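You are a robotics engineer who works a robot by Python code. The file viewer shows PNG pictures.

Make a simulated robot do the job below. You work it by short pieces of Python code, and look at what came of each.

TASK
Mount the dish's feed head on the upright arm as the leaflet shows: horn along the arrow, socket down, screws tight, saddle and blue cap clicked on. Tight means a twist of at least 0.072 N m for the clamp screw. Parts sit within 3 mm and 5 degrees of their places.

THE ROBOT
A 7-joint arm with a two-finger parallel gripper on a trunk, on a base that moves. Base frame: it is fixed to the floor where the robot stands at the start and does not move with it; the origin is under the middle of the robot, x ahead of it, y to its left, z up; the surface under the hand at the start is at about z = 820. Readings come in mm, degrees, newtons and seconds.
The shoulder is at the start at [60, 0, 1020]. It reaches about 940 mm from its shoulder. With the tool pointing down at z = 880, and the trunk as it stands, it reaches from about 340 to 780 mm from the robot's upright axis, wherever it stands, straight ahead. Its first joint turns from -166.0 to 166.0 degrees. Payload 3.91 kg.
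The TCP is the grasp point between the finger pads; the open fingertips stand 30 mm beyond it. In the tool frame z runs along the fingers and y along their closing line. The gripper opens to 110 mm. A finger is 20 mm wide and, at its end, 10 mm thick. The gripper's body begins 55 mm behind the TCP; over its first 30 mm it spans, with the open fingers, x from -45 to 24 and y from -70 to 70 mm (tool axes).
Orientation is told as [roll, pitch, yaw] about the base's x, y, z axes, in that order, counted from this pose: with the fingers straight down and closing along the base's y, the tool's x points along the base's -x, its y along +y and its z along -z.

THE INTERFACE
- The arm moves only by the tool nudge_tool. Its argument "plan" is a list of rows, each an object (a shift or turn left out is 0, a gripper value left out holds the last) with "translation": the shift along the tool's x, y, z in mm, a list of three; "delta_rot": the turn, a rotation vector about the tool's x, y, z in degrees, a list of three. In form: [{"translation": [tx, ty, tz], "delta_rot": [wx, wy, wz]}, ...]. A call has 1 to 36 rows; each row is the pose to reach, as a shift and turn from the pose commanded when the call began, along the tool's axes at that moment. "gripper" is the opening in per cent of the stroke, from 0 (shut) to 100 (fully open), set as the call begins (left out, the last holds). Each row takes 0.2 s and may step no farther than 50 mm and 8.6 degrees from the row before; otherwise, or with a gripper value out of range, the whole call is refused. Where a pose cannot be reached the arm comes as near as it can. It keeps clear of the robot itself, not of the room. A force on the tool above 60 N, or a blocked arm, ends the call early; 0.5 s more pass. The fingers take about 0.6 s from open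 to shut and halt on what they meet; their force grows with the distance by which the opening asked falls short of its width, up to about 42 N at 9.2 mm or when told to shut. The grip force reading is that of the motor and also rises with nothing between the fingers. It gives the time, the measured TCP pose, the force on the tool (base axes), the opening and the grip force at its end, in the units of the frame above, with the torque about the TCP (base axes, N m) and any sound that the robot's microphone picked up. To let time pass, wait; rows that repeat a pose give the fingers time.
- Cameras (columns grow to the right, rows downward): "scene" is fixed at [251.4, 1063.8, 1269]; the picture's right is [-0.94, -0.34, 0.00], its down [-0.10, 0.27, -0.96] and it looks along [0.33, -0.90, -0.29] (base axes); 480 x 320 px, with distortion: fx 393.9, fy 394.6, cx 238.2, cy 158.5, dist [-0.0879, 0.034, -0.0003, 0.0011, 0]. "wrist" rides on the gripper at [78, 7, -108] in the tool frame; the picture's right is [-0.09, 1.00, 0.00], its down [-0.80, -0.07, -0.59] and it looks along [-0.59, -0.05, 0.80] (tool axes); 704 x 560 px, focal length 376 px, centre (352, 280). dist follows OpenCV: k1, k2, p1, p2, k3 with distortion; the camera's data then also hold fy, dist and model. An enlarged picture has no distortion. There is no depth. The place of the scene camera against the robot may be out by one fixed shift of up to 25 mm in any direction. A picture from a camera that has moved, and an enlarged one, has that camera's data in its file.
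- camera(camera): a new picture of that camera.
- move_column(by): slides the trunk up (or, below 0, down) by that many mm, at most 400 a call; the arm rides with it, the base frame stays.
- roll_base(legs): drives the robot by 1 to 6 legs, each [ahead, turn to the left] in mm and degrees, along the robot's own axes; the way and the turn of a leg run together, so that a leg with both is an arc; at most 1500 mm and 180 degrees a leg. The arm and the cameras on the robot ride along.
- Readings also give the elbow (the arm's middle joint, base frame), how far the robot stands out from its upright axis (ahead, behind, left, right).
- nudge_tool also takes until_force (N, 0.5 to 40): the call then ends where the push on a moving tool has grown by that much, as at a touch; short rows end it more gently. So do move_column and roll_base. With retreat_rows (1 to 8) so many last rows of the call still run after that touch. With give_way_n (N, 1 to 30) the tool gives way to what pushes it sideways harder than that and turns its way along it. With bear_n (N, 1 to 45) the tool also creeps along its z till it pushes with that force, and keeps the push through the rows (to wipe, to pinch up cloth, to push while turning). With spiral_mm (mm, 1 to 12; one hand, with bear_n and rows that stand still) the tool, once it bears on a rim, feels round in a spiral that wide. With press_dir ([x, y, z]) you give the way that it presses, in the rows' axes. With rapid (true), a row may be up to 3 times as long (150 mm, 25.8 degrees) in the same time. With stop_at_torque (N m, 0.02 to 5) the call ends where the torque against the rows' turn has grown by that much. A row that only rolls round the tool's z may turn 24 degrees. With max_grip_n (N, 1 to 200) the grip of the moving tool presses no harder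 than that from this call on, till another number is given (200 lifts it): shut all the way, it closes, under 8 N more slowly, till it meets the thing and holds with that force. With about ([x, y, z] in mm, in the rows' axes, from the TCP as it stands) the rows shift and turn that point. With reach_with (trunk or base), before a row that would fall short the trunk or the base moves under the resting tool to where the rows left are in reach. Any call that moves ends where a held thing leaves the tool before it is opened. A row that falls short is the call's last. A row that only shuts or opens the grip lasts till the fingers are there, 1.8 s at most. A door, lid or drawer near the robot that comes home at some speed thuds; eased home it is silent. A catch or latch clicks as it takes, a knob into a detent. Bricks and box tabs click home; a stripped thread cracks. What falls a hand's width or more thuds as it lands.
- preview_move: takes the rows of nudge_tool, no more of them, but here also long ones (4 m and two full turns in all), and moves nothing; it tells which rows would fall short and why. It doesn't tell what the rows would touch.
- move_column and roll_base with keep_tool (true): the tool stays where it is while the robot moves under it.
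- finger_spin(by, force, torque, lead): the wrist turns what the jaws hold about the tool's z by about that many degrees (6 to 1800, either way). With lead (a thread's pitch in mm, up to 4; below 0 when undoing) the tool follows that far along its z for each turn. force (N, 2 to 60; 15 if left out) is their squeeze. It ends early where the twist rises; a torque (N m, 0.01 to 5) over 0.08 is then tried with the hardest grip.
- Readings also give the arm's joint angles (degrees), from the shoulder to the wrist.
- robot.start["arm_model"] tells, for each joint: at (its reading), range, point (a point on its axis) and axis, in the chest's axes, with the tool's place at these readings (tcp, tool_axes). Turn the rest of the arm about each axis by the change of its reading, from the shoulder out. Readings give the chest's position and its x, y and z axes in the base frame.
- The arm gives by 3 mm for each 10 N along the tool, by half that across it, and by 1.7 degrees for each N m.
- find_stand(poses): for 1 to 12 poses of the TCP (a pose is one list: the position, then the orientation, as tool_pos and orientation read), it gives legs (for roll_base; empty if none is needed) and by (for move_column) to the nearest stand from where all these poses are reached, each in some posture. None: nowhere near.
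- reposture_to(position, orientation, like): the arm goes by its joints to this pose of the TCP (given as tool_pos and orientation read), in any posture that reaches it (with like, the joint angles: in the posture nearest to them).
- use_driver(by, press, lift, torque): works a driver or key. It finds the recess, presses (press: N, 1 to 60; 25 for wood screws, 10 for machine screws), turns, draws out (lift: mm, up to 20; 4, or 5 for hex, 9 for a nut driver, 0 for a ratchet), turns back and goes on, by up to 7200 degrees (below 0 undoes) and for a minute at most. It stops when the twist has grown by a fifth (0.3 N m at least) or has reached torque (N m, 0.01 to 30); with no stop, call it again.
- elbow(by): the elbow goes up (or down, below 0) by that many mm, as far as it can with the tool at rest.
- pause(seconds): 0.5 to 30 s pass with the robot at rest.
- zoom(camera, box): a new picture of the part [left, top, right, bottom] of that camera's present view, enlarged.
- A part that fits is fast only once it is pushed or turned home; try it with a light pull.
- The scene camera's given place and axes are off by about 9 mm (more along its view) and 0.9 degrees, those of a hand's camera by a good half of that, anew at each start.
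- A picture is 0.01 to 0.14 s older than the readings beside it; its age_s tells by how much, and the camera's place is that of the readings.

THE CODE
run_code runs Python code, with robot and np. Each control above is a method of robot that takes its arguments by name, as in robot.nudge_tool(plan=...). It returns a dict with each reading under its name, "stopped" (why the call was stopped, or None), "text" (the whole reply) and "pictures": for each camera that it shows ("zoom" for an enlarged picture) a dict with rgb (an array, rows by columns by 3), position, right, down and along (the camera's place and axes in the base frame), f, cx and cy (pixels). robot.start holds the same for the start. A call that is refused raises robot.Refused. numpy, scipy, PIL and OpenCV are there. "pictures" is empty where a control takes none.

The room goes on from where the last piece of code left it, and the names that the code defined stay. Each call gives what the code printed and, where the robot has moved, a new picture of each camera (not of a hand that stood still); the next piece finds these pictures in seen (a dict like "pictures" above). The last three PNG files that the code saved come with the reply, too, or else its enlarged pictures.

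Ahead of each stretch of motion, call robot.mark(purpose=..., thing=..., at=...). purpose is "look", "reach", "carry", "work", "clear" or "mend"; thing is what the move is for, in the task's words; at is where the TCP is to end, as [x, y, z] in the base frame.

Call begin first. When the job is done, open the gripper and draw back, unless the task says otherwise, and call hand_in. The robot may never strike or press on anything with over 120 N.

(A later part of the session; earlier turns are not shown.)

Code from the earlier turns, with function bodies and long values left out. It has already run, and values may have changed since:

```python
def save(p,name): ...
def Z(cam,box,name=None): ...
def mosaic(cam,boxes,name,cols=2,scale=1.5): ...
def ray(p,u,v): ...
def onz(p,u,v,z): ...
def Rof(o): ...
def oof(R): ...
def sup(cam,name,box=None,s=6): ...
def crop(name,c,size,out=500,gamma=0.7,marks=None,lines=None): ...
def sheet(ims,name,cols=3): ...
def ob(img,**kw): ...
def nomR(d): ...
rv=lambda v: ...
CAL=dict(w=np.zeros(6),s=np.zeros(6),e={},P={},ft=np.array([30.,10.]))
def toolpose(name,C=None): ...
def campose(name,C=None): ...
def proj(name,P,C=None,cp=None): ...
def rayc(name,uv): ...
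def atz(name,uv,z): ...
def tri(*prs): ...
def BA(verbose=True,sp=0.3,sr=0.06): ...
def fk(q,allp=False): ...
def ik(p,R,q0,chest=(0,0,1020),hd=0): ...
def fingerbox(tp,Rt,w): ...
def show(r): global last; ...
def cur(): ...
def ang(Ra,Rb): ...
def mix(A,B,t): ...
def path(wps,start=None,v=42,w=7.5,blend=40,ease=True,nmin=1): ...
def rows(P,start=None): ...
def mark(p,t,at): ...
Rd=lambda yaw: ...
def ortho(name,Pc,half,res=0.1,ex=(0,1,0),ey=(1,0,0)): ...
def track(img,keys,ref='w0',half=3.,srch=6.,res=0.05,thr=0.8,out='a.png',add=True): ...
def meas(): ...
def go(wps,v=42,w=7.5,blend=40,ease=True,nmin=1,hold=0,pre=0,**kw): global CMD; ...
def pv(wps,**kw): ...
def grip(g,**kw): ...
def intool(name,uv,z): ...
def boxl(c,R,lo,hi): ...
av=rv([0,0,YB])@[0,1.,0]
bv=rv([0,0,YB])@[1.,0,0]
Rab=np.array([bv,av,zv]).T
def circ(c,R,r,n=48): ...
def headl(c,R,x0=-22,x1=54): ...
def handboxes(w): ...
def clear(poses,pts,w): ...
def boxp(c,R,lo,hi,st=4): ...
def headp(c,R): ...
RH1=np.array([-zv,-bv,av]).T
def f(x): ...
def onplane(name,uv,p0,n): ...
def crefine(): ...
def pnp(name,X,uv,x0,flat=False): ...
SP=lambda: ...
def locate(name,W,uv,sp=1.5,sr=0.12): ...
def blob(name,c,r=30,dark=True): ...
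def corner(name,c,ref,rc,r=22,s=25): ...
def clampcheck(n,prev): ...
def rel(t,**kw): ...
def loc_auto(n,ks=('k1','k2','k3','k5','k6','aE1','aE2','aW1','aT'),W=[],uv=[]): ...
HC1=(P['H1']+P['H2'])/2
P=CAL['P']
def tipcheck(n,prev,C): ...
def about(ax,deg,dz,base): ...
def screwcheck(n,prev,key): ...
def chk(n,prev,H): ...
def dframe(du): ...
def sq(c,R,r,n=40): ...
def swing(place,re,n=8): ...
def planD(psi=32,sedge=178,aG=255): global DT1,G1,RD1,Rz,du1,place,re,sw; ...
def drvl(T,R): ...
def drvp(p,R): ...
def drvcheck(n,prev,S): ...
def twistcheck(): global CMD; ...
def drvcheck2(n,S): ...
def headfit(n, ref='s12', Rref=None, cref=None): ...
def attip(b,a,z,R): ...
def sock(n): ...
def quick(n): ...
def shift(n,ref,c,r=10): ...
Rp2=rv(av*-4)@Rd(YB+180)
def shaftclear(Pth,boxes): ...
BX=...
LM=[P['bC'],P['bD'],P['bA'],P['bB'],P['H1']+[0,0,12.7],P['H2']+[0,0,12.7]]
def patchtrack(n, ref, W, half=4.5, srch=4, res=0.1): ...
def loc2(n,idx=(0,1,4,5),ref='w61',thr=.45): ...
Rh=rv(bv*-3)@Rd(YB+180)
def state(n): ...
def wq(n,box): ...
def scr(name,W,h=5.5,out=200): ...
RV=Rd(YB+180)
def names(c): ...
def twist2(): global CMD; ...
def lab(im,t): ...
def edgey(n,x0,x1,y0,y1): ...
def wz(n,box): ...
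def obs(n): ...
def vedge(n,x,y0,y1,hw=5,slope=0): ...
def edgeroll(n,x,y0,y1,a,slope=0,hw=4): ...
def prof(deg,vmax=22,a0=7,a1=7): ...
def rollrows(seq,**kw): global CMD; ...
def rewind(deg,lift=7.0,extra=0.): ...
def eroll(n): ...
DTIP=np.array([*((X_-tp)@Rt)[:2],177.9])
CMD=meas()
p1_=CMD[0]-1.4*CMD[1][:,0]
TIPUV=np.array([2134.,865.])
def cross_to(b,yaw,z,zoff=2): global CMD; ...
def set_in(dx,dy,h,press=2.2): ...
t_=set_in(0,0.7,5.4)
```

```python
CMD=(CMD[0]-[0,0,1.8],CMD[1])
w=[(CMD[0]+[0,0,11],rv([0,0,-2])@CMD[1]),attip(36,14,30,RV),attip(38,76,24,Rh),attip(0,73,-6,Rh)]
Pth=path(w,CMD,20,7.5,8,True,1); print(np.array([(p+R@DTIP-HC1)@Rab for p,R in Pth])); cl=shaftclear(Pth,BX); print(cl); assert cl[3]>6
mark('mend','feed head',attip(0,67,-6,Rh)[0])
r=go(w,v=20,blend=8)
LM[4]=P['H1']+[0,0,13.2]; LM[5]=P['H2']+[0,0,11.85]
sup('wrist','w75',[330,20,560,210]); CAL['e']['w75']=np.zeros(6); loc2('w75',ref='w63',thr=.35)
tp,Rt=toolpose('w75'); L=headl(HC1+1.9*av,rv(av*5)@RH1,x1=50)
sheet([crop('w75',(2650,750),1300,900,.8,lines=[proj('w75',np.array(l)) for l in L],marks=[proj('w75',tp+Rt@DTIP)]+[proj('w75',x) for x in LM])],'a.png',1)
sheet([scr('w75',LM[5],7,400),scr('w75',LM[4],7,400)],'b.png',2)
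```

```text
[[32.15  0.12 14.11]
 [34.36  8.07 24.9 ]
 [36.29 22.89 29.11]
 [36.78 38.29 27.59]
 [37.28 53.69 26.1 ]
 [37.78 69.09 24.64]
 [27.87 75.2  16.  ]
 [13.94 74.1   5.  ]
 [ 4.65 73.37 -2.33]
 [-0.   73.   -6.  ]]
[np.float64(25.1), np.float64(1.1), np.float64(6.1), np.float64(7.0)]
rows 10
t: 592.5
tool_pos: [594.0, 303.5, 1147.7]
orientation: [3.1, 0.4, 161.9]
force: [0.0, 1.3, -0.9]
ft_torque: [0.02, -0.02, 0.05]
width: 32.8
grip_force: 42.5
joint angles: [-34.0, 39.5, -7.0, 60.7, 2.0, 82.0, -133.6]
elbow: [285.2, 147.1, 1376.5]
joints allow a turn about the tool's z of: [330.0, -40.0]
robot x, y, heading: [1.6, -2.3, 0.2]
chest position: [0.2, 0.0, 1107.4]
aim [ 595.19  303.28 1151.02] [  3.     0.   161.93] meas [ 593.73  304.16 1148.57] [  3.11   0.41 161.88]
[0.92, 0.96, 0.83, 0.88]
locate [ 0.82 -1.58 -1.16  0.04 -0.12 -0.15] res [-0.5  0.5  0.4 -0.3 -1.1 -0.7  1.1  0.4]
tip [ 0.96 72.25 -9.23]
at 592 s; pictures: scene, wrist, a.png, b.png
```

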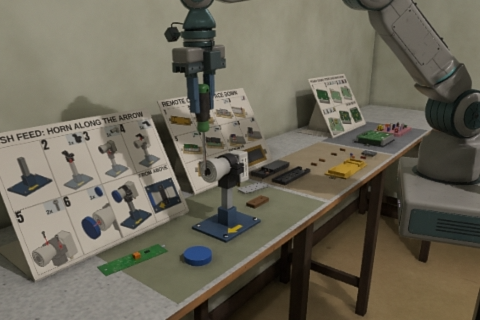

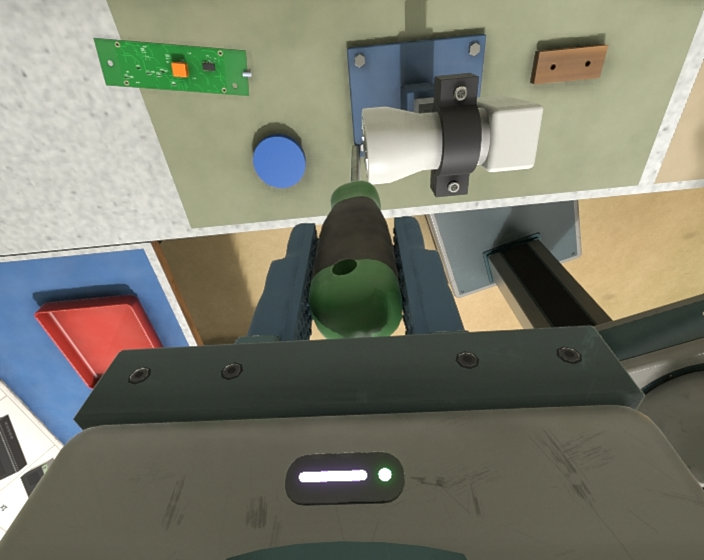

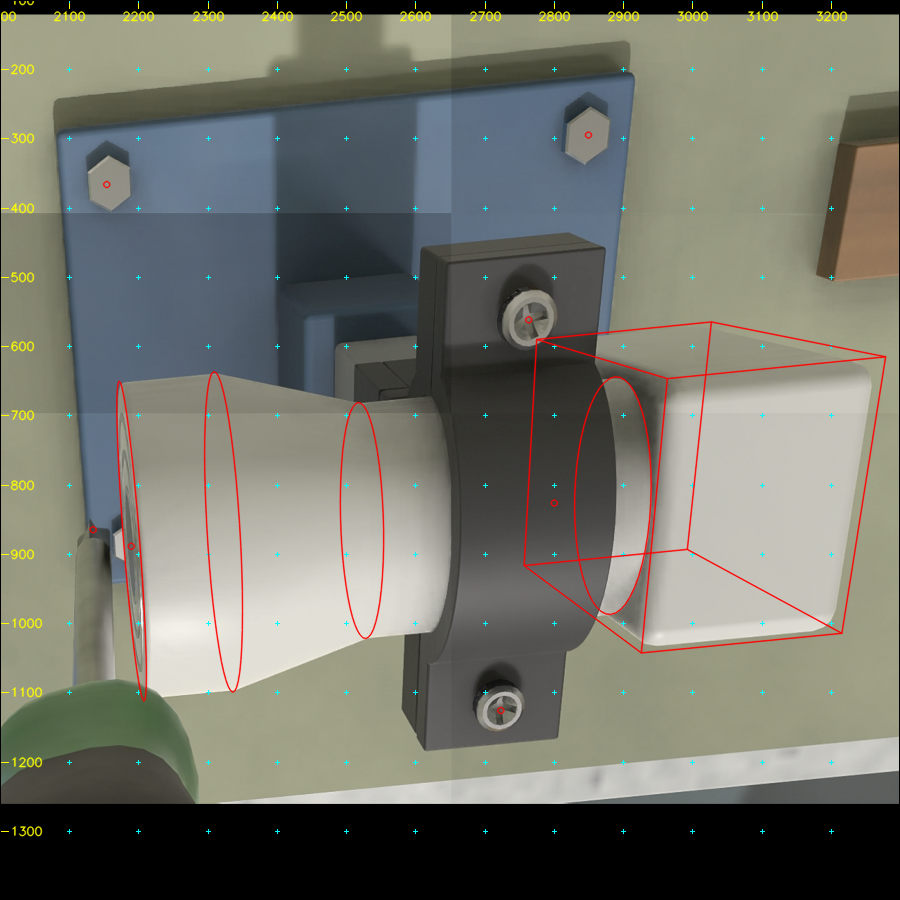

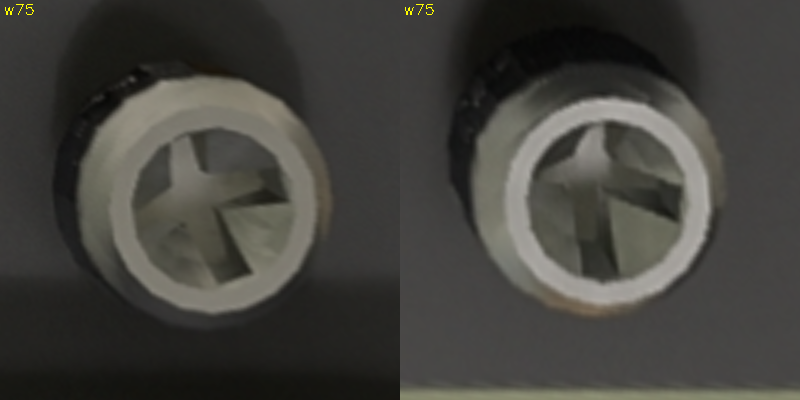

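```python
CMD=mix(meas(),toolpose('w75'),.7)
r=go([(CMD[0]-5.4*av,CMD[1])],v=1.35,hold=2,ease=False)
sup('wrist','w76',[330,20,560,210]); CAL['e']['w76']=np.zeros(6); loc2('w76',ref='w75',thr=.35)
uv,s_=patchtrack('w76','w75',HC1+Rab@[19,-53,21],half=6); print(s_,(atz('w76',uv,HC1[2]+21)-HC1)@Rab-[19,-53,21])
```

```text
rows 7
t: 593.9
tool_pos: [594.0, 296.3, 1147.9]
orientation: [3.0, 0.4, 161.8]
force: [-0.9, 0.8, -0.7]
mean force: [0.4, 0.42, -0.9]
ft_torque: [0.12, 0.0, -0.01]
width: 32.8
grip_force: 42.1
joint angles: [-33.6, 38.6, -6.9, 62.3, 2.0, 81.1, -134.1]
elbow: [287.7, 145.1, 1379.0]
joints allow a turn about the tool's z of: [330.0, -40.0]
robot x, y, heading: [1.6, -2.3, 0.2]
chest position: [0.2, -0.1, 1107.4]
aim [ 592.55  298.12 1148.02] [  3.06   0.48 161.76] meas [ 593.89  297.75 1148.42] [  2.96   0.41 161.83]
[0.89, 0.97, 0.94, 0.95]
locate [-0.48 -1.15 -0.92  0.06 -0.12 -0.1 ] res [ 0.2 -0.2 -0.4 -0.  -0.2  0.   0.3  0.1]
tip [ 1.71 67.16 -9.33]
0.8428243398666382 [ 0.  -1.7  0. ]
at 594 s; pictures: scene, wrist, 2078_zoom.png, 2079_zoom.png, 2080_zoom.png
```

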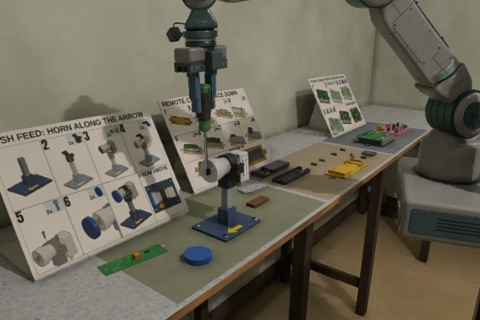

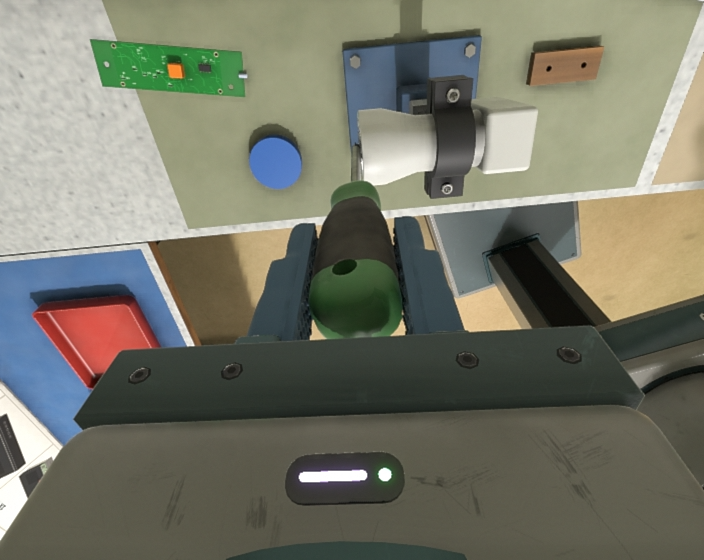

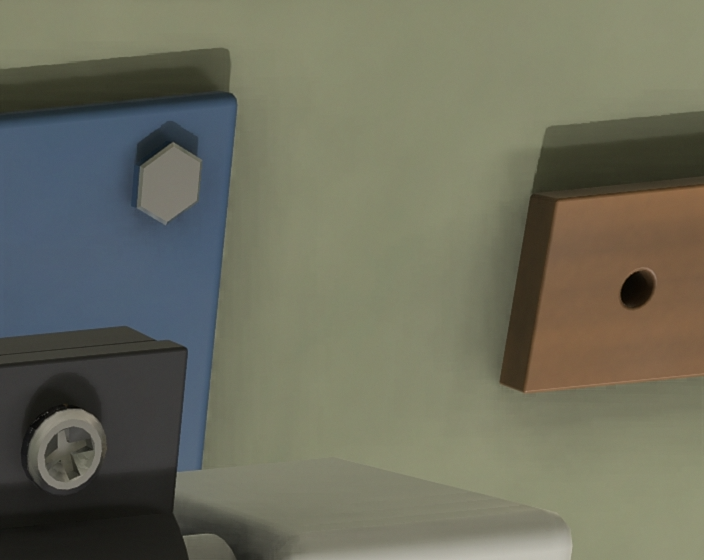

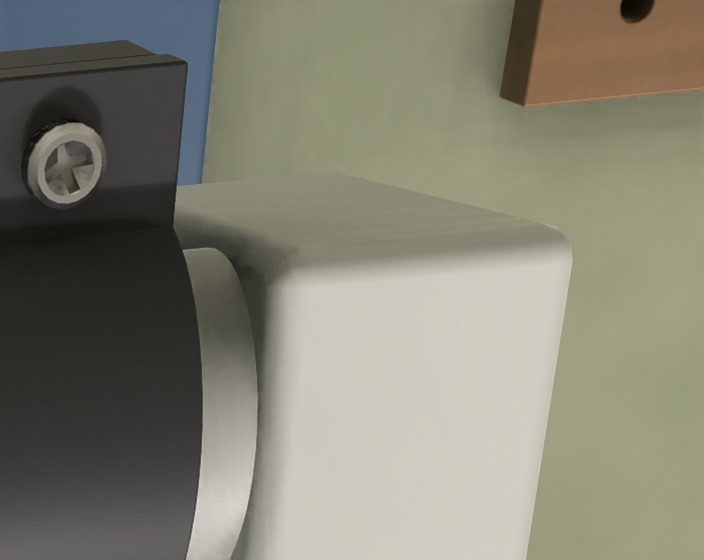

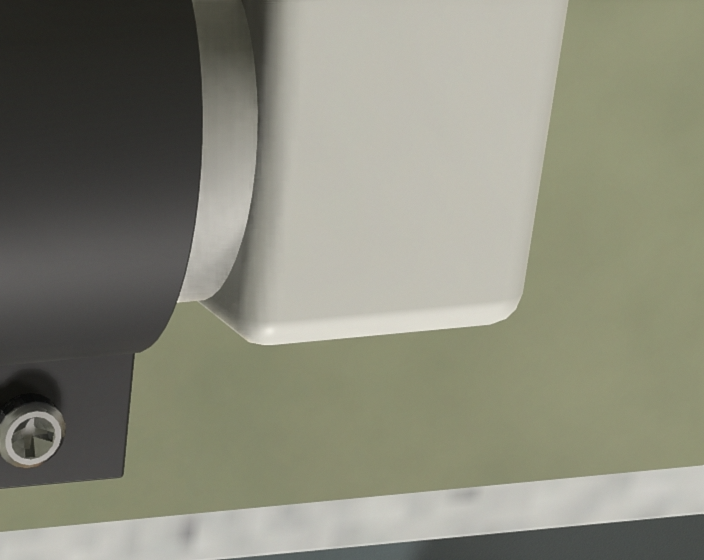

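```python
for k in ('s21','s25','s34','os42','os49','os51','os52','s54'):
    try: print(eroll(k),shift(k,'s21',(1423,997),8))
    except Exception as e: print(k,e)
Rmm=mix((CMD[0],Rp2),(CMD[0],Rh),.4)[1]
w=[attip(-4,75,-6,Rh),attip(-40,77,8,Rh),attip(-55,20,12,Rmm),attip(-55,-30,-14,Rp2),attip(-34,-40,-54,Rp2)]
Pth=path(w,CMD,22,7.5,10,True,1); BX[0]=([-26,-57.5,-52],[25,-22.5,24.5]); cl=shaftclear(Pth,BX); print(cl); assert min(cl[:3])>6
mark('mend','feed head',attip(-24.5,-40,-54,Rp2)[0])
r=go(w,v=22,blend=10)
obs('t31'); sup('wrist','w77',[170,0,440,230]); CAL['e']['w77']=np.zeros(6); loc2('w77')
sheet([crop('t31',(1400,1010),240,720,.6)],'a.png',1)
```

```text
s21 axial(corr) -1.36 z 0.09 edge 1440.27 roll 2.08
(1.78, 0.07, [1490.9, 1492.2]) [-0.  0.]
s25 axial(corr) -1.25 z 0.16 edge 1439.89 roll 1.99
(1.4, 0.07, [1491.0, 1491.4]) [-0.5  -0.03]
s34 axial(corr) -1.29 z 0.13 edge 1440.93 roll 2.43
(1.93, 0.09, [1490.7, 1492.2]) [-2.62 -2.4 ]
os42 axial(corr) -1.49 z 0.08 edge 1441.43 roll 2.52
(2.0, 0.07, [1491.1, 1492.8]) [-0.68  3.72]
os49 axial(corr) -1.47 z 0.18 edge 1441.28 roll 2.47
(1.99, 0.05, [1491.3, 1493.0]) [-0.61  3.68]
os51 axial(corr) -1.47 z 0.09 edge 1444.03 roll 3.75
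(3.48, 0.06, [1489.9, 1494.8]) [-1.94  1.31]
os52 axial(corr) -1.44 z -0.17 edge 1445.00 roll 4.22
(3.99, 0.05, [1489.6, 1495.5]) [-2.8  -1.18]
s54 axial(corr) -1.54 z -0.08 edge 1449.62 roll 6.29
(6.19, 0.07, [1488.6, 1499.1]) [-2.29 -1.49]
[np.float64(8.2), np.float64(10.6), np.float64(28.3), np.float64(7.7)]
rows 12
t: 596.8
tool_pos: [515.7, 200.9, 1104.9]
orientation: [0.4, 3.6, 161.8]
force: [0.5, 1.1, -0.2]
ft_torque: [-0.03, 0.0, 0.01]
width: 32.8
grip_force: 42.3
joint angles: [-32.4, 20.5, -9.3, 99.6, 0.7, 57.8, -138.4]
elbow: [204.5, 85.6, 1449.8]
joints allow a turn about the tool's z of: [360.0, -40.0]
robot x, y, heading: [1.6, -2.3, 0.2]
chest position: [0.2, -0.1, 1107.5]
aim [ 513.13  201.4  1102.93] [  0.     4.   161.93] meas [ 515.42  202.3  1105.12] [  0.32   3.54 161.76]
t31 axial(corr) 0.07 z 0.11 edge 1444.51 roll 5.08
   t 596.8 arch 928.70 far top 941.26 near top 969.99
[0.93, 0.96, 0.81, 0.84]
locate [ 1.15 -0.99  0.55 -0.01  0.01 -0.04] res [-0.5 -0.3  0.6  0.6  0.7 -0.4 -0.7  0.2]
tip [-32.55 -39.43 -51.25]
at 597 s; pictures: scene, wrist, a.png
```

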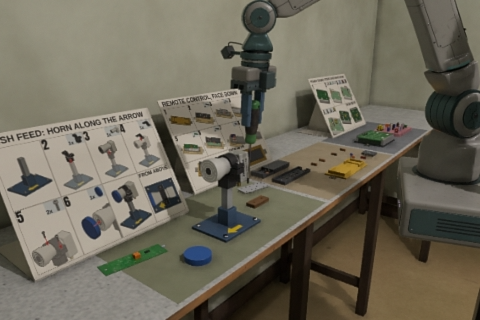

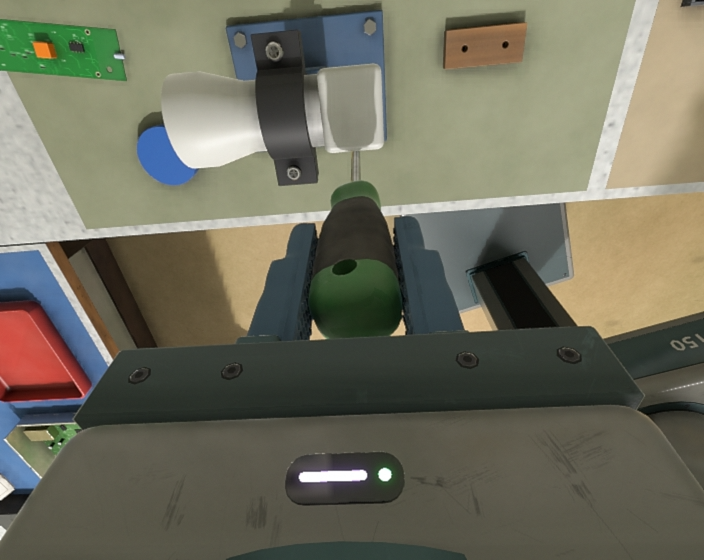

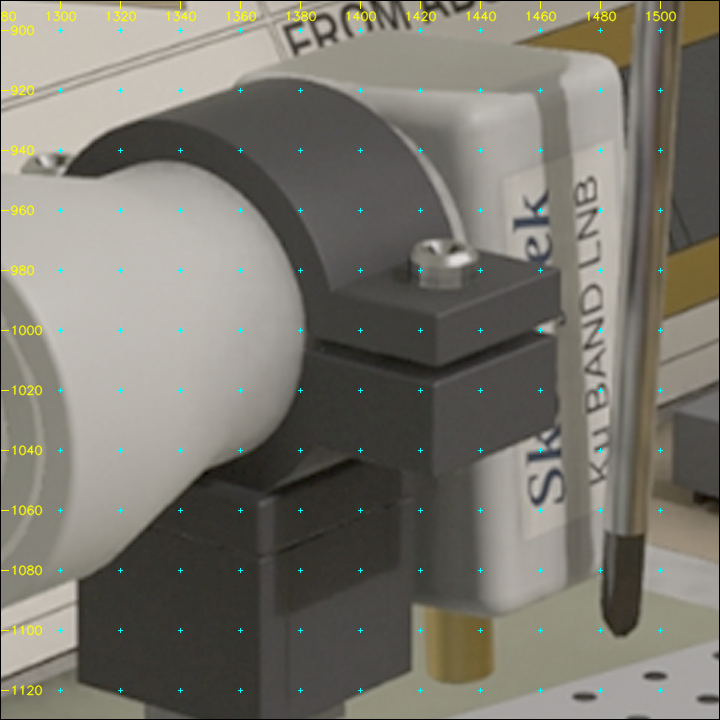

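```python
CMD=mix(meas(),toolpose('w77'),.7)
r=go([(CMD[0]+3*bv-[0,0,2],CMD[1]),(CMD[0]+8.6*bv-[0,0,2],CMD[1])],v=1.7,blend=1,hold=2)
s_=obs('t32'); need=(s_[2]+11.15-1432.2)/2.15*0.85; print('need mm',need,'tip',(meas()[0]+meas()[1]@DTIP-HC1)@Rab)
```

```text
rows 10
t: 598.9
tool_pos: [522.3, 197.7, 1102.9]
orientation: [0.1, 3.9, 161.8]
force: [-0.4, -0.5, -1.5]
mean force: [0.14, 0.04, -0.93]
ft_torque: [0.01, 0.07, -0.01]
width: 32.8
grip_force: 42.2
joint angles: [-31.6, 21.1, -9.3, 99.2, 0.9, 57.2, -139.4]
elbow: [208.4, 84.4, 1447.7]
joints allow a turn about the tool's z of: [360.0, -40.0]
robot x, y, heading: [1.6, -2.3, 0.2]
chest position: [0.2, -0.2, 1107.5]
aim [ 524.31  199.36 1103.57] [  0.3    3.51 161.72] meas [ 522.17  198.22 1103.37] [  0.02   3.78 161.85]
t32 axial(corr) -0.90 z -0.27 edge 1434.15 roll -0.44
   t 598.9 arch 929.11 far top 941.25 near top 969.94
need mm 0.7716900780332264 tip [-25.03 -40.35 -53.55]
at 599 s; pictures: scene, wrist, 2099_zoom.png
```

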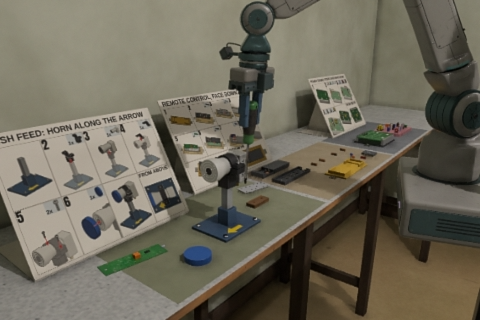

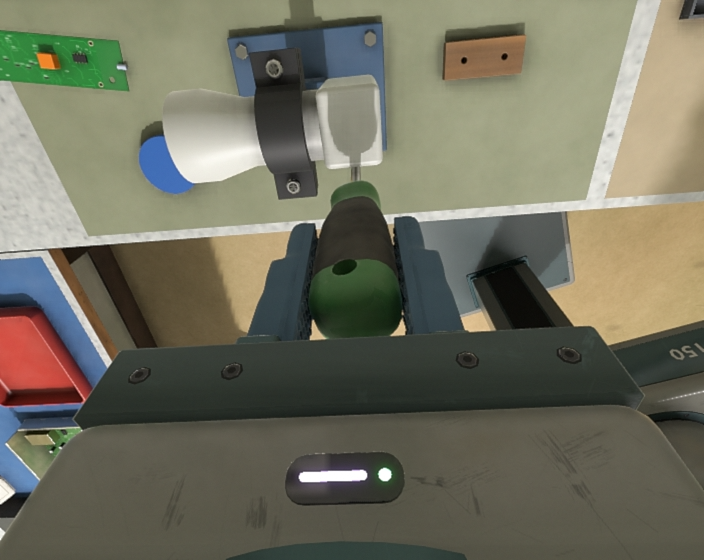

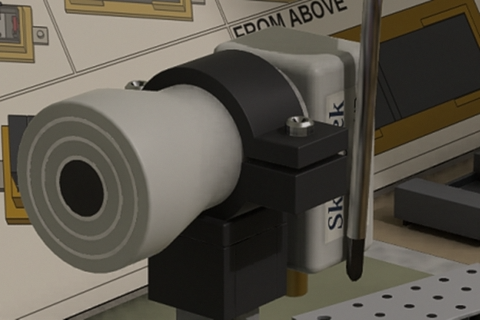

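```python
r=go([(CMD[0]+1.0*bv,CMD[1])],v=0.5,hold=1,ease=False); s_=obs('t33')
RN=Rd(146.5)
w=[attip(-36,-40,-48,Rp2),attip(-38,-34,26,mix((CMD[0],Rp2),(CMD[0],RN),.7)[1]),attip(-34,-4,27,RN),attip(-32.9,0,18,RN)]
Pth=path(w,CMD,20,7.5,8,True,1); print(np.array([(p+R@DTIP-HC1)@Rab for p,R in Pth]))
if s_[2]+11.15<1433.3:
    mark('reach','clamp screw',w[-1][0]); CMD=mix(CMD,meas(),.7)
    r=go(w,v=20,blend=8); CMD=meas()
    obs('t34'); print(eroll('t34')); wz('v16',[300,100,418,194])
    sheet([crop('v16',(2145,860),140,400,.6,marks=[proj('v16',LM[4]),TIPUV]),crop('t34',proj('t9',LM[4]+[0,0,5]),60,400,.6),scr('v16',LM[4],7,400)],'b.png',3)
```

```text
rows 3
t: 600.2
tool_pos: [522.7, 199.1, 1101.0]
orientation: [0.2, 3.9, 161.8]
force: [-0.3, 0.6, -1.4]
ft_torque: [-0.01, 0.01, 0.02]
width: 32.8
grip_force: 42.6
joint angles: [-31.6, 21.3, -9.3, 99.0, 0.9, 57.3, -139.3]
elbow: [211.7, 85.8, 1447.7]
joints allow a turn about the tool's z of: [360.0, -40.0]
robot x, y, heading: [1.6, -2.3, 0.2]
chest position: [0.3, -0.1, 1107.5]
aim [ 525.26  199.05 1103.57] [  0.3    3.51 161.72] meas [ 523.25  198.88 1101.91] [  0.11   3.82 161.82]
t33 axial(corr) -0.59 z -0.21 edge 1432.00 roll -1.22
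   t 600.2 arch 929.14 far top 941.26 near top 969.95
[[-29.01 -39.69 -50.98]
 [-36.19 -39.47 -40.54]
 [-36.66 -38.19 -23.46]
 [-37.12 -36.82  -6.36]
 [-37.59 -35.37  10.76]
 [-37.39 -29.55  25.67]
 [-35.15 -12.62  26.71]
 [-33.55  -2.38  23.21]
 [-32.9   -0.    18.  ]]
rows 9
t: 602.7
tool_pos: [537.3, 233.5, 1175.6]
orientation: [0.0, 0.0, 146.8]
force: [-0.3, 0.8, -1.1]
ft_torque: [0.01, -0.02, 0.01]
width: 32.8
grip_force: 42.3
joint angles: [-32.7, 23.6, -9.4, 82.8, 4.0, 73.9, -123.8]
elbow: [220.6, 95.8, 1439.7]
joints allow a turn about the tool's z of: [340.0, -50.0]
robot x, y, heading: [1.6, -2.3, 0.2]
chest position: [0.1, -0.3, 1107.5]
aim [ 538.2   234.89 1175.26] [  0.    0.  146.5] meas [ 537.74  233.83 1174.8 ] [ -0.08   0.03 146.75]
t34 axial(corr) -0.38 z -0.13 edge 1432.00 roll -1.07
   t 602.7 arch 929.26 far top 941.28 near top 970.01
t34 axial(corr) -0.38 z -0.13 edge 1432.00 roll -1.07
(-1.23, 0.05, [1490.6, 1485.4])
at 603 s; pictures: scene, wrist, b.png
```

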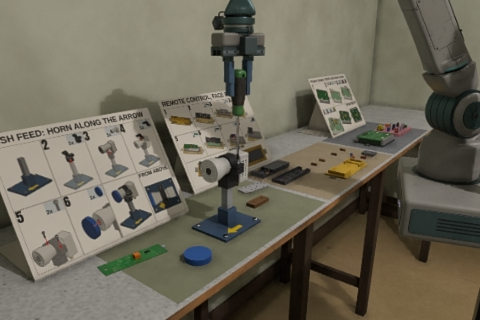

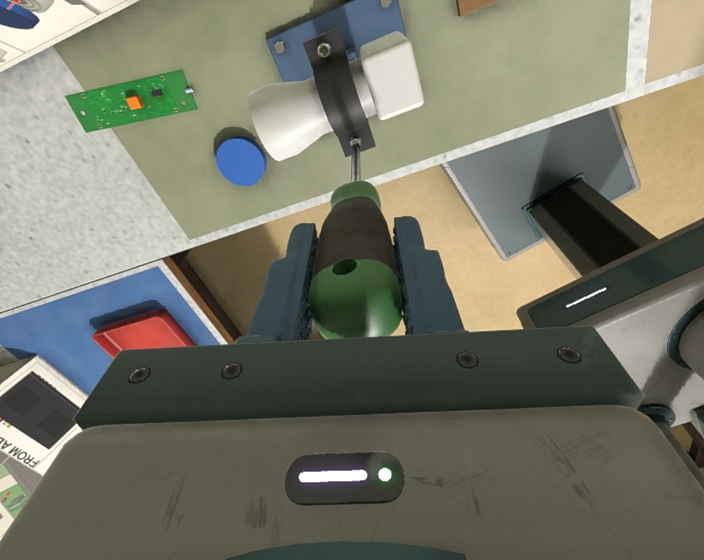

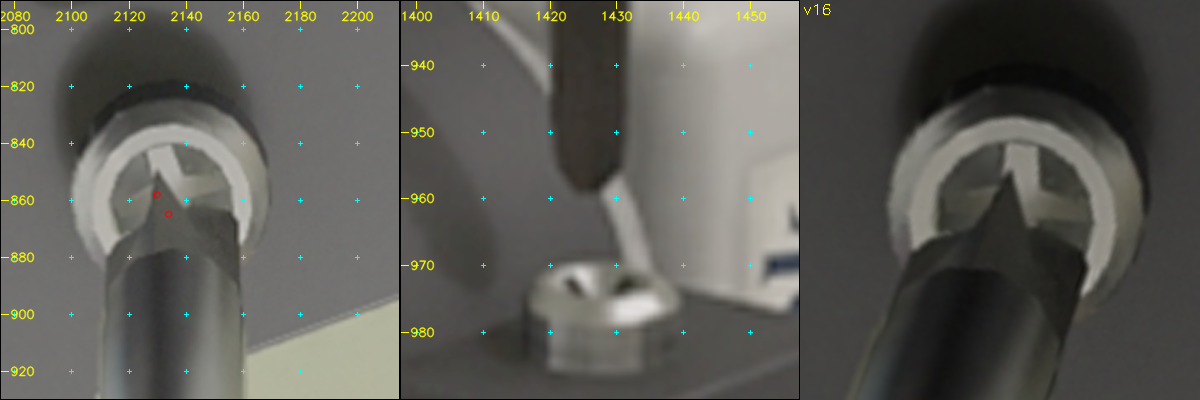

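```python
mark('work','clamp screw',CMD[0]-[0,0,9])
t_=set_in(-1.45,0,5.6)
assert t_[2]<11.5
r=rollrows([(0.6*a/273,a) for a in prof(273)],stop_at_torque=0.25)
obs('t35')
if not r['stopped']:
    r=rollrows([(-3,-2),(-7.5,-3)]+[(-7.5,-3+a) for a in prof(-270,a0=8,a1=8)])
    obs('t36'); print(eroll('t36')); wz('v17',[300,100,418,194])
    sheet([crop('v17',(2145,860),140,400,.6,marks=[TIPUV]),crop('t36',proj('t9',LM[4]+[0,0,5]),60,400,.6),scr('v17',LM[4],7,400)],'b.png',3)
```

```text
rows 8
t: 604.4
tool_pos: [535.3, 233.2, 1167.4]
orientation: [-0.3, 0.2, 146.8]
force: [1.3, 0.2, 5.8]
ft_torque: [0.04, -0.16, -0.01]
width: 32.8
grip_force: 41.7
joint angles: [-32.8, 23.4, -9.2, 84.6, 3.9, 71.9, -123.7]
elbow: [218.6, 96.9, 1440.1]
joints allow a turn about the tool's z of: [340.0, -50.0]
robot x, y, heading: [1.6, -2.3, 0.2]
chest position: [-0.2, -0.4, 1107.6]
aim [ 536.52  234.62 1163.7 ] [ -0.08   0.03 146.75] meas [ 536.43  233.81 1167.62] [ -0.36   0.18 146.74]
tip [-33.42  -0.65  10.36]
rows 15
t: 608.0
tool_pos: [536.8, 236.5, 1166.3]
orientation: [0.0, 0.2, -126.1]
force: [0.1, -0.5, 6.9]
ft_torque: [0.05, -0.1, 0.05]
width: 32.8
grip_force: 41.6
joint angles: [-67.6, 38.4, -67.0, 84.1, 35.5, 80.6, 125.7]
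elbow: [185.2, 216.3, 1398.4]
joints allow a turn about the tool's z of: [60.0, -330.0]
robot x, y, heading: [1.6, -2.3, 0.2]
chest position: [-0.5, -0.6, 1108.3]
tip [-33.13  -0.77   9.07] yaw -126.1
t35 axial(corr) 0.05 z 0.02 edge 1432.24 roll -0.65
   t 608.0 arch 928.68 far top 941.22 near top 975.55
rows 17
t: 612.0
tool_pos: [536.6, 234.6, 1171.3]
orientation: [0.2, 0.0, 146.9]
force: [0.4, 1.0, -0.5]
ft_torque: [0.0, 0.04, -0.02]
width: 32.8
grip_force: 42.0
joint angles: [-33.4, 23.6, -10.0, 83.5, 4.1, 73.3, -123.7]
elbow: [217.9, 99.3, 1442.7]
joints allow a turn about the tool's z of: [340.0, -50.0]
robot x, y, heading: [1.6, -2.3, 0.2]
chest position: [0.3, 1.1, 1107.1]
tip [-35.36  -1.25  13.12] yaw 146.8
t36 axial(corr) 0.08 z 0.04 edge 1432.15 roll -0.67
   t 612.0 arch 929.33 far top 941.29 near top 971.49
t36 axial(corr) 0.08 z 0.04 edge 1432.15 roll -0.67
(-1.35, 0.07, [1491.3, 1485.8])
at 612 s; pictures: scene, wrist, b.png
```

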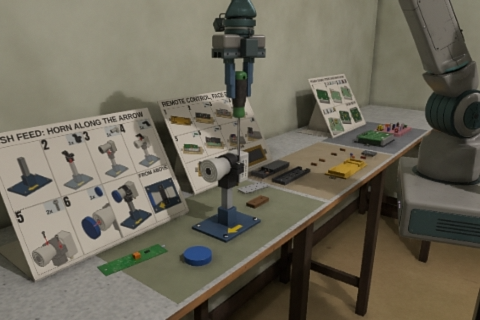

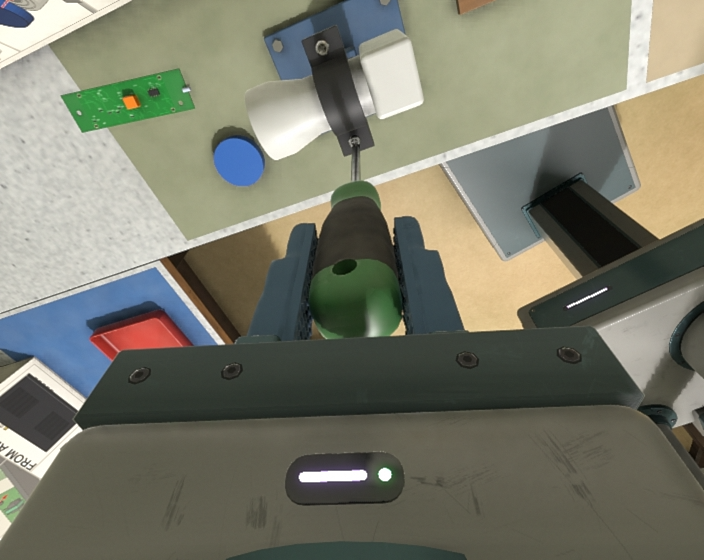

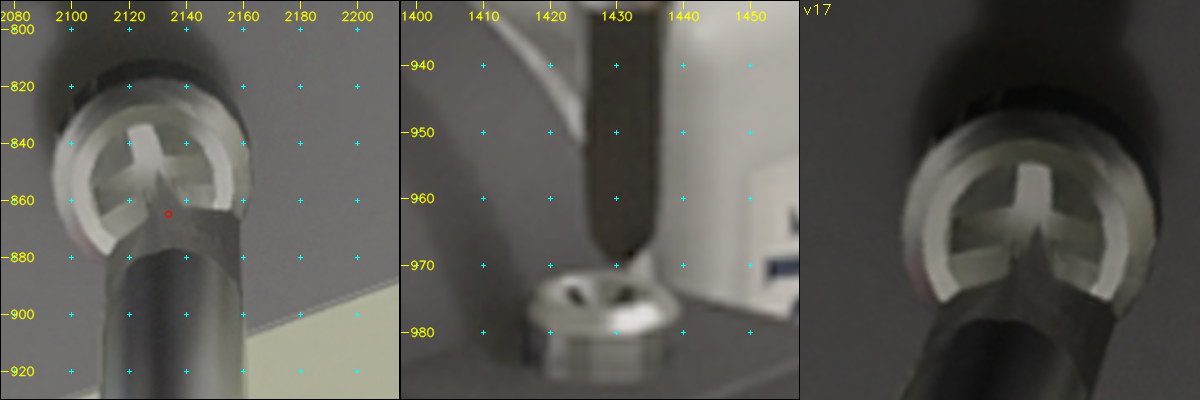

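```python
t_=set_in(0.5,-0.8,1.8)
assert t_[2]<11
A_=list(np.cumsum([8,16]+[20]*7+[15,12]+[10]*5+[7,5,4]+[3]*16))
r=rollrows([(0.6*a/273,a) for a in A_],stop_at_torque=0.14)
YS1=oof(CMD[1])[2]; TQ1=r['ft_torque']
if r['stopped']:
    r=rollrows([(-2,-1.5),(-7,-2.5)])
obs('t37'); print(eroll('t37')); wz('v18',[330,80,470,180])
sheet([scr('v18',LM[5],7,400),scr('v18',LM[4]-[0,0,1.2],7,400),crop('t37',(1425,990),90,400,.5)],'b.png',3)
```

```text
rows 6
t: 613.3
tool_pos: [537.1, 234.1, 1167.9]
orientation: [0.1, 0.1, 146.7]
force: [-0.4, 0.4, 3.5]
ft_torque: [-0.03, -0.03, 0.04]
width: 32.8
grip_force: 42.3
joint angles: [-33.4, 23.9, -9.9, 83.9, 4.1, 72.6, -123.6]
elbow: [218.4, 101.0, 1440.9]
joints allow a turn about the tool's z of: [340.0, -50.0]
robot x, y, heading: [1.6, -2.3, 0.2]
chest position: [-0.2, 1.0, 1107.2]
aim [ 536.6   235.26 1163.08] [  0.15   0.   146.81] meas [ 536.96  235.56 1166.95] [  0.01   0.17 146.71]
tip [-33.83   0.11   9.68]
rows 35
t: 622.0
tool_pos: [536.8, 236.7, 1165.7]
orientation: [0.0, 0.2, -158.0]
force: [0.5, 0.0, 7.0]
ft_torque: [0.01, 0.01, 0.09]
width: 32.8
grip_force: 42.1
joint angles: [-69.8, 42.3, -73.5, 84.2, 40.5, 83.2, 154.1]
elbow: [184.6, 237.5, 1384.0]
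joints allow a turn about the tool's z of: [30.0, -360.0]
robot x, y, heading: [1.6, -2.4, 0.2]
chest position: [-0.2, 0.9, 1108.0]
tip [-33.14   0.09   8.82] yaw -158.1
t37 axial(corr) -0.77 z -0.32 edge 1427.57 roll -3.41
   t 622.0 arch 930.17 far top 941.26 near top 973.77
t37 axial(corr) -0.77 z -0.32 edge 1427.57 roll -3.41
(-3.74, 0.06, [1493.1, 1482.4])
at 622 s; pictures: scene, wrist, b.png
```

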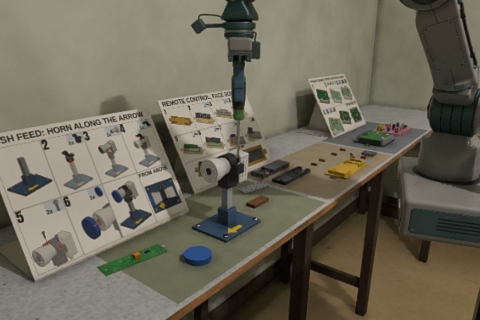

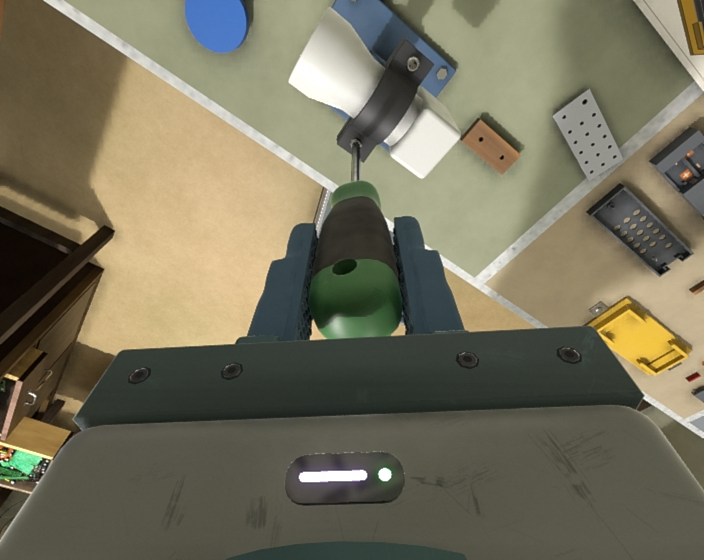

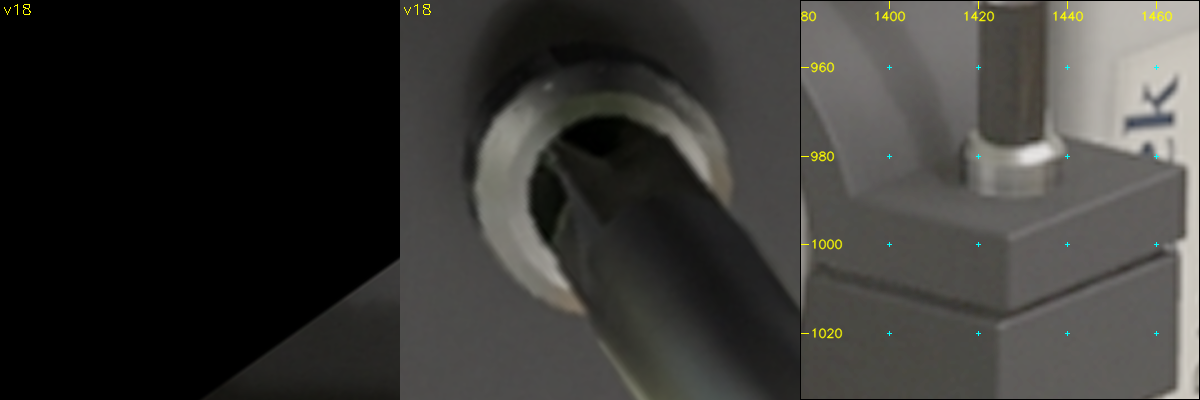

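```python
r=rollrows([(2,a) for a in np.arange(3,19,3)],stop_at_torque=0.06)
YS1=oof(CMD[1])[2]
obs('t38')
LM[4]=P['H1']+[0,0,11.9]
CMD=(CMD[0],CMD[1])
def cross_to2(b,dy,z,zoff=2):
    global CMD
    y0=oof(CMD[1])[2]; s=np.sign(b)
    w=[(CMD[0]+[0,0,9+zoff],rv([0,0,1.5])@CMD[1]),attip(-30*s,0,38+zoff,Rd(y0+.14*dy)),attip(30*s,0,38+zoff,Rd(y0+.75*dy)),attip(b,0,z+zoff,Rd(y0+dy))]
    r=go(w,v=16,w=8.2,blend=8); CMD=meas(); return r
mark('reach','clamp screw',attip(32.9,0,17,Rd(-17))[0])
r=cross_to2(32.9,(-17-YS1)%360,16.5,zoff=0 if r['stopped'] else 1.5)
obs('t39'); print(eroll('t39')); wz('v19',[280,20,430,160])
sheet([crop('v19',(2145,860),140,400,.6,marks=[TIPUV]),crop('t39',proj('t9',LM[5]+[0,0,5]),60,400,.6),scr('v19',LM[5],7,400),scr('v19',LM[4],7,400)],'b.png',4)
```

```text
rows 6
t: 623.6
tool_pos: [536.2, 234.6, 1166.3]
orientation: [0.1, 0.4, -175.9]
force: [-0.6, -0.7, 11.8]
ft_torque: [-0.12, -0.03, 0.15]
width: 32.8
grip_force: 41.9
joint angles: [-71.1, 45.1, -77.9, 84.3, 44.0, 85.1, 169.6]
elbow: [181.1, 248.0, 1372.8]
joints allow a turn about the tool's z of: [10.0, -360.0]
robot x, y, heading: [1.6, -2.4, 0.2]
chest position: [-0.8, 0.9, 1108.5]
tip [-33.95  -0.04   9.16] yaw -175.9
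t38 axial(corr) -0.94 z -0.36 edge 1427.30 roll -3.66
   t 623.6 arch 930.21 far top 941.14 near top 971.60
rows 22
t: 628.3
tool_pos: [600.6, 216.1, 1169.8]
orientation: [-0.4, 0.3, -17.2]
force: [-0.3, 0.0, -1.0]
ft_torque: [0.0, -0.02, -0.02]
width: 32.8
grip_force: 41.6
joint angles: [-44.8, 36.7, -40.0, 70.0, 22.7, 81.5, 24.4]
elbow: [257.9, 159.2, 1395.4]
joints allow a turn about the tool's z of: [170.0, -220.0]
robot x, y, heading: [1.6, -2.4, 0.2]
chest position: [0.1, 1.1, 1107.1]
aim [ 598.17  215.76 1175.26] [  0.   0. -17.] meas [ 600.27  217.5  1169.69] [ -0.44   0.46 -17.26]
t39 axial(corr) -0.91 z -0.35 edge 1427.00 roll -3.78
   t 628.3 arch 930.32 far top 942.06 near top 973.36
t39 axial(corr) -0.91 z -0.35 edge 1427.00 roll -3.78
(-3.88, 0.06, [1493.1, 1482.1])
at 628 s; pictures: scene, wrist, b.png
```

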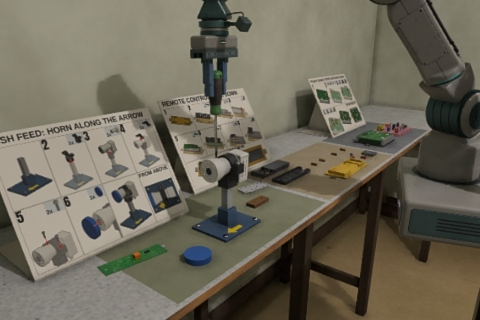

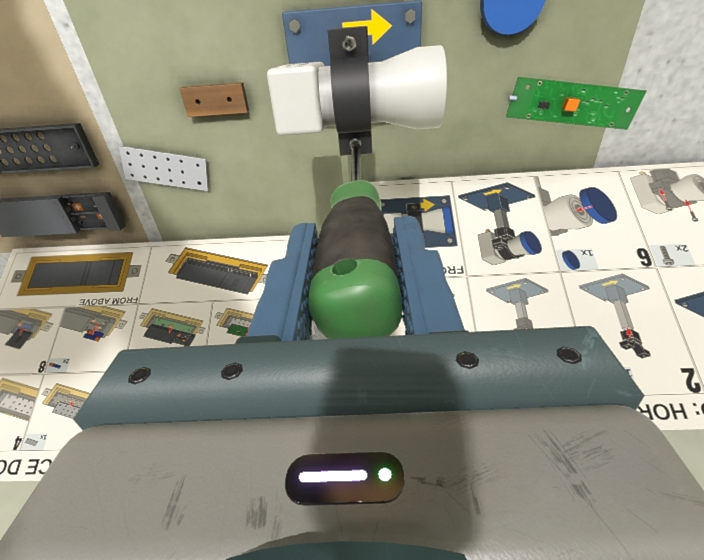

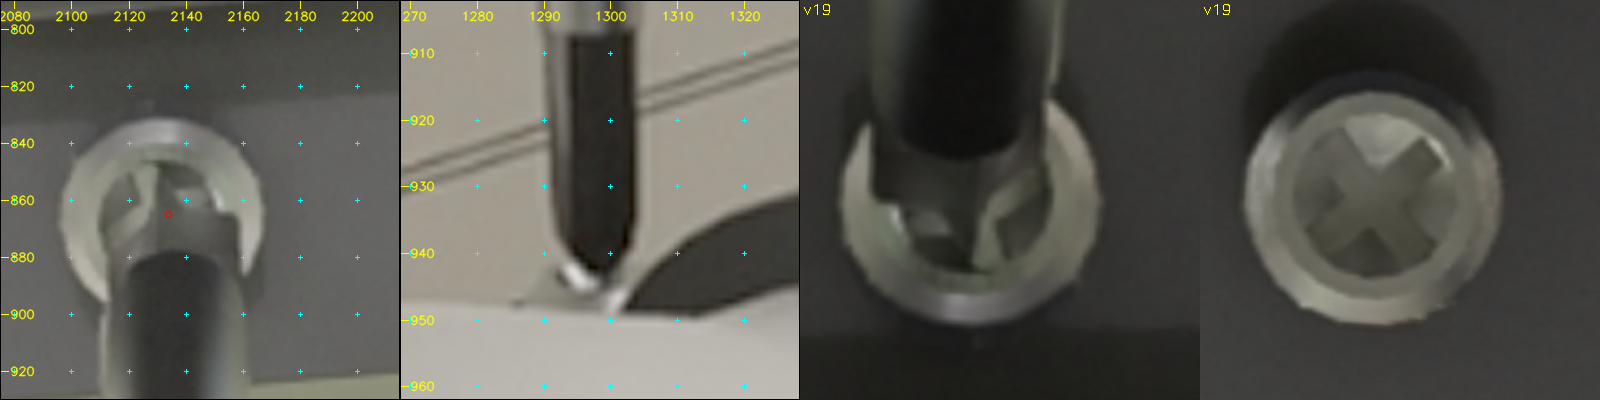

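```python
mark('work','clamp screw',CMD[0]-[0,0,4])
p1_=CMD[0]-0.5*CMD[1][:,0]-0.3*CMD[1][:,1]
r=go([(p1_-[0,0,6.2],CMD[1])],v=2.2,hold=1,ease=False,until_force=10)
t_=(meas()[0]+meas()[1]@DTIP-HC1)@Rab; print('tip',t_)
r=rollrows([(1,a) for a in np.arange(3,46,3)],stop_at_torque=0.13)
obs('t40'); print(eroll('t40')); wz('v20',[250,20,410,160])
sheet([crop('v20',(2145,860),140,400,.6,marks=[TIPUV]),crop('t40',(1425,990),90,400,.5),scr('v20',LM[4],7,400)],'b.png',3)
```

```text
rows 4
t: 629.3
tool_pos: [600.3, 217.5, 1166.8]
orientation: [-0.4, 0.3, -17.4]
force: [0.6, -0.3, 6.3]
ft_torque: [-0.05, 0.02, 0.01]
width: 32.8
grip_force: 42.3
joint angles: [-44.9, 36.8, -40.0, 70.4, 22.7, 81.0, 24.5]
elbow: [255.7, 160.5, 1393.2]
joints allow a turn about the tool's z of: [170.0, -220.0]
robot x, y, heading: [1.6, -2.4, 0.2]
chest position: [-0.3, 0.7, 1107.3]
aim [ 600.66  217.07 1163.49] [ -0.44   0.46 -17.26] meas [ 599.93  216.66 1166.85] [ -0.5    0.24 -17.41]
tip [33.56 -0.17  9.59]
rows 15
t: 633.6
tool_pos: [599.3, 216.0, 1166.9]
orientation: [-0.1, 0.3, -62.3]
force: [-0.4, -0.6, 9.0]
ft_torque: [0.06, 0.03, 0.02]
width: 32.8
grip_force: 41.9
joint angles: [-49.3, 39.4, -49.6, 70.7, 29.5, 82.6, 65.1]
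elbow: [250.9, 176.2, 1385.7]
joints allow a turn about the tool's z of: [120.0, -260.0]
robot x, y, heading: [1.6, -2.4, 0.2]
chest position: [-0.6, -0.2, 1107.4]
tip [33.66 -0.48  9.86] yaw -62.3
t40 axial(corr) -0.60 z -0.14 edge 1425.84 roll -4.09
   t 633.6 arch 930.27 far top 940.50 near top 973.13
t40 axial(corr) -0.60 z -0.14 edge 1425.84 roll -4.09
(-4.88, 0.06, [1494.7, 1481.5])
at 634 s; pictures: scene, wrist, b.png
```

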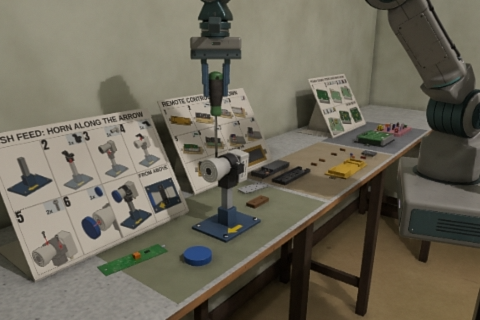

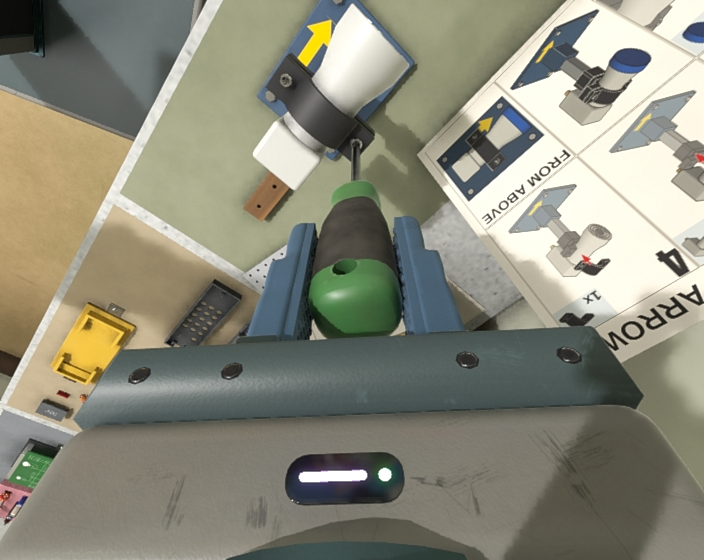

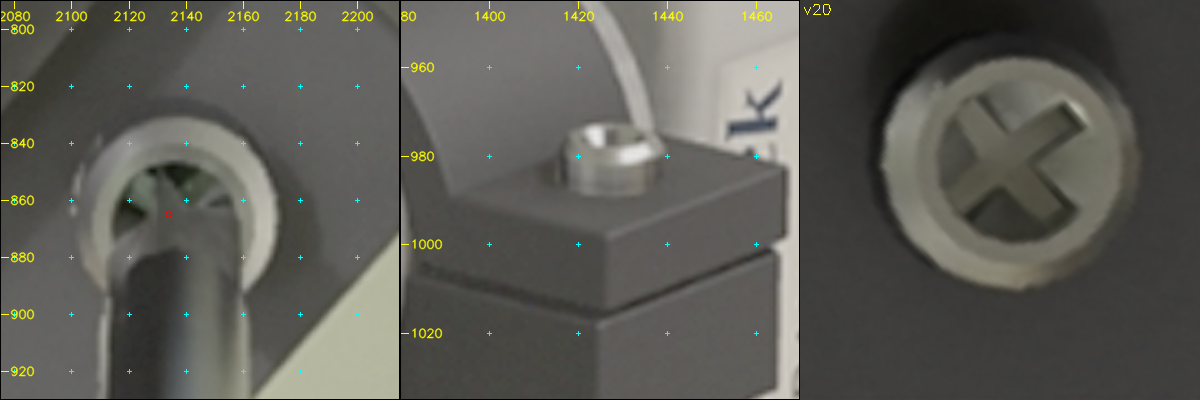

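```python
g_=lambda im:(255*(im/255.)**.55).astype(np.uint8)
sheet([g_(scr(k,LM[5],5,450)) for k in ('w77','v19','v20')]+[crop(k,(2134,865),80,450,.5) for k in ('v15','v19','v20')],'b.png',3)
```

```text
at 634 s; pictures: b.png
```

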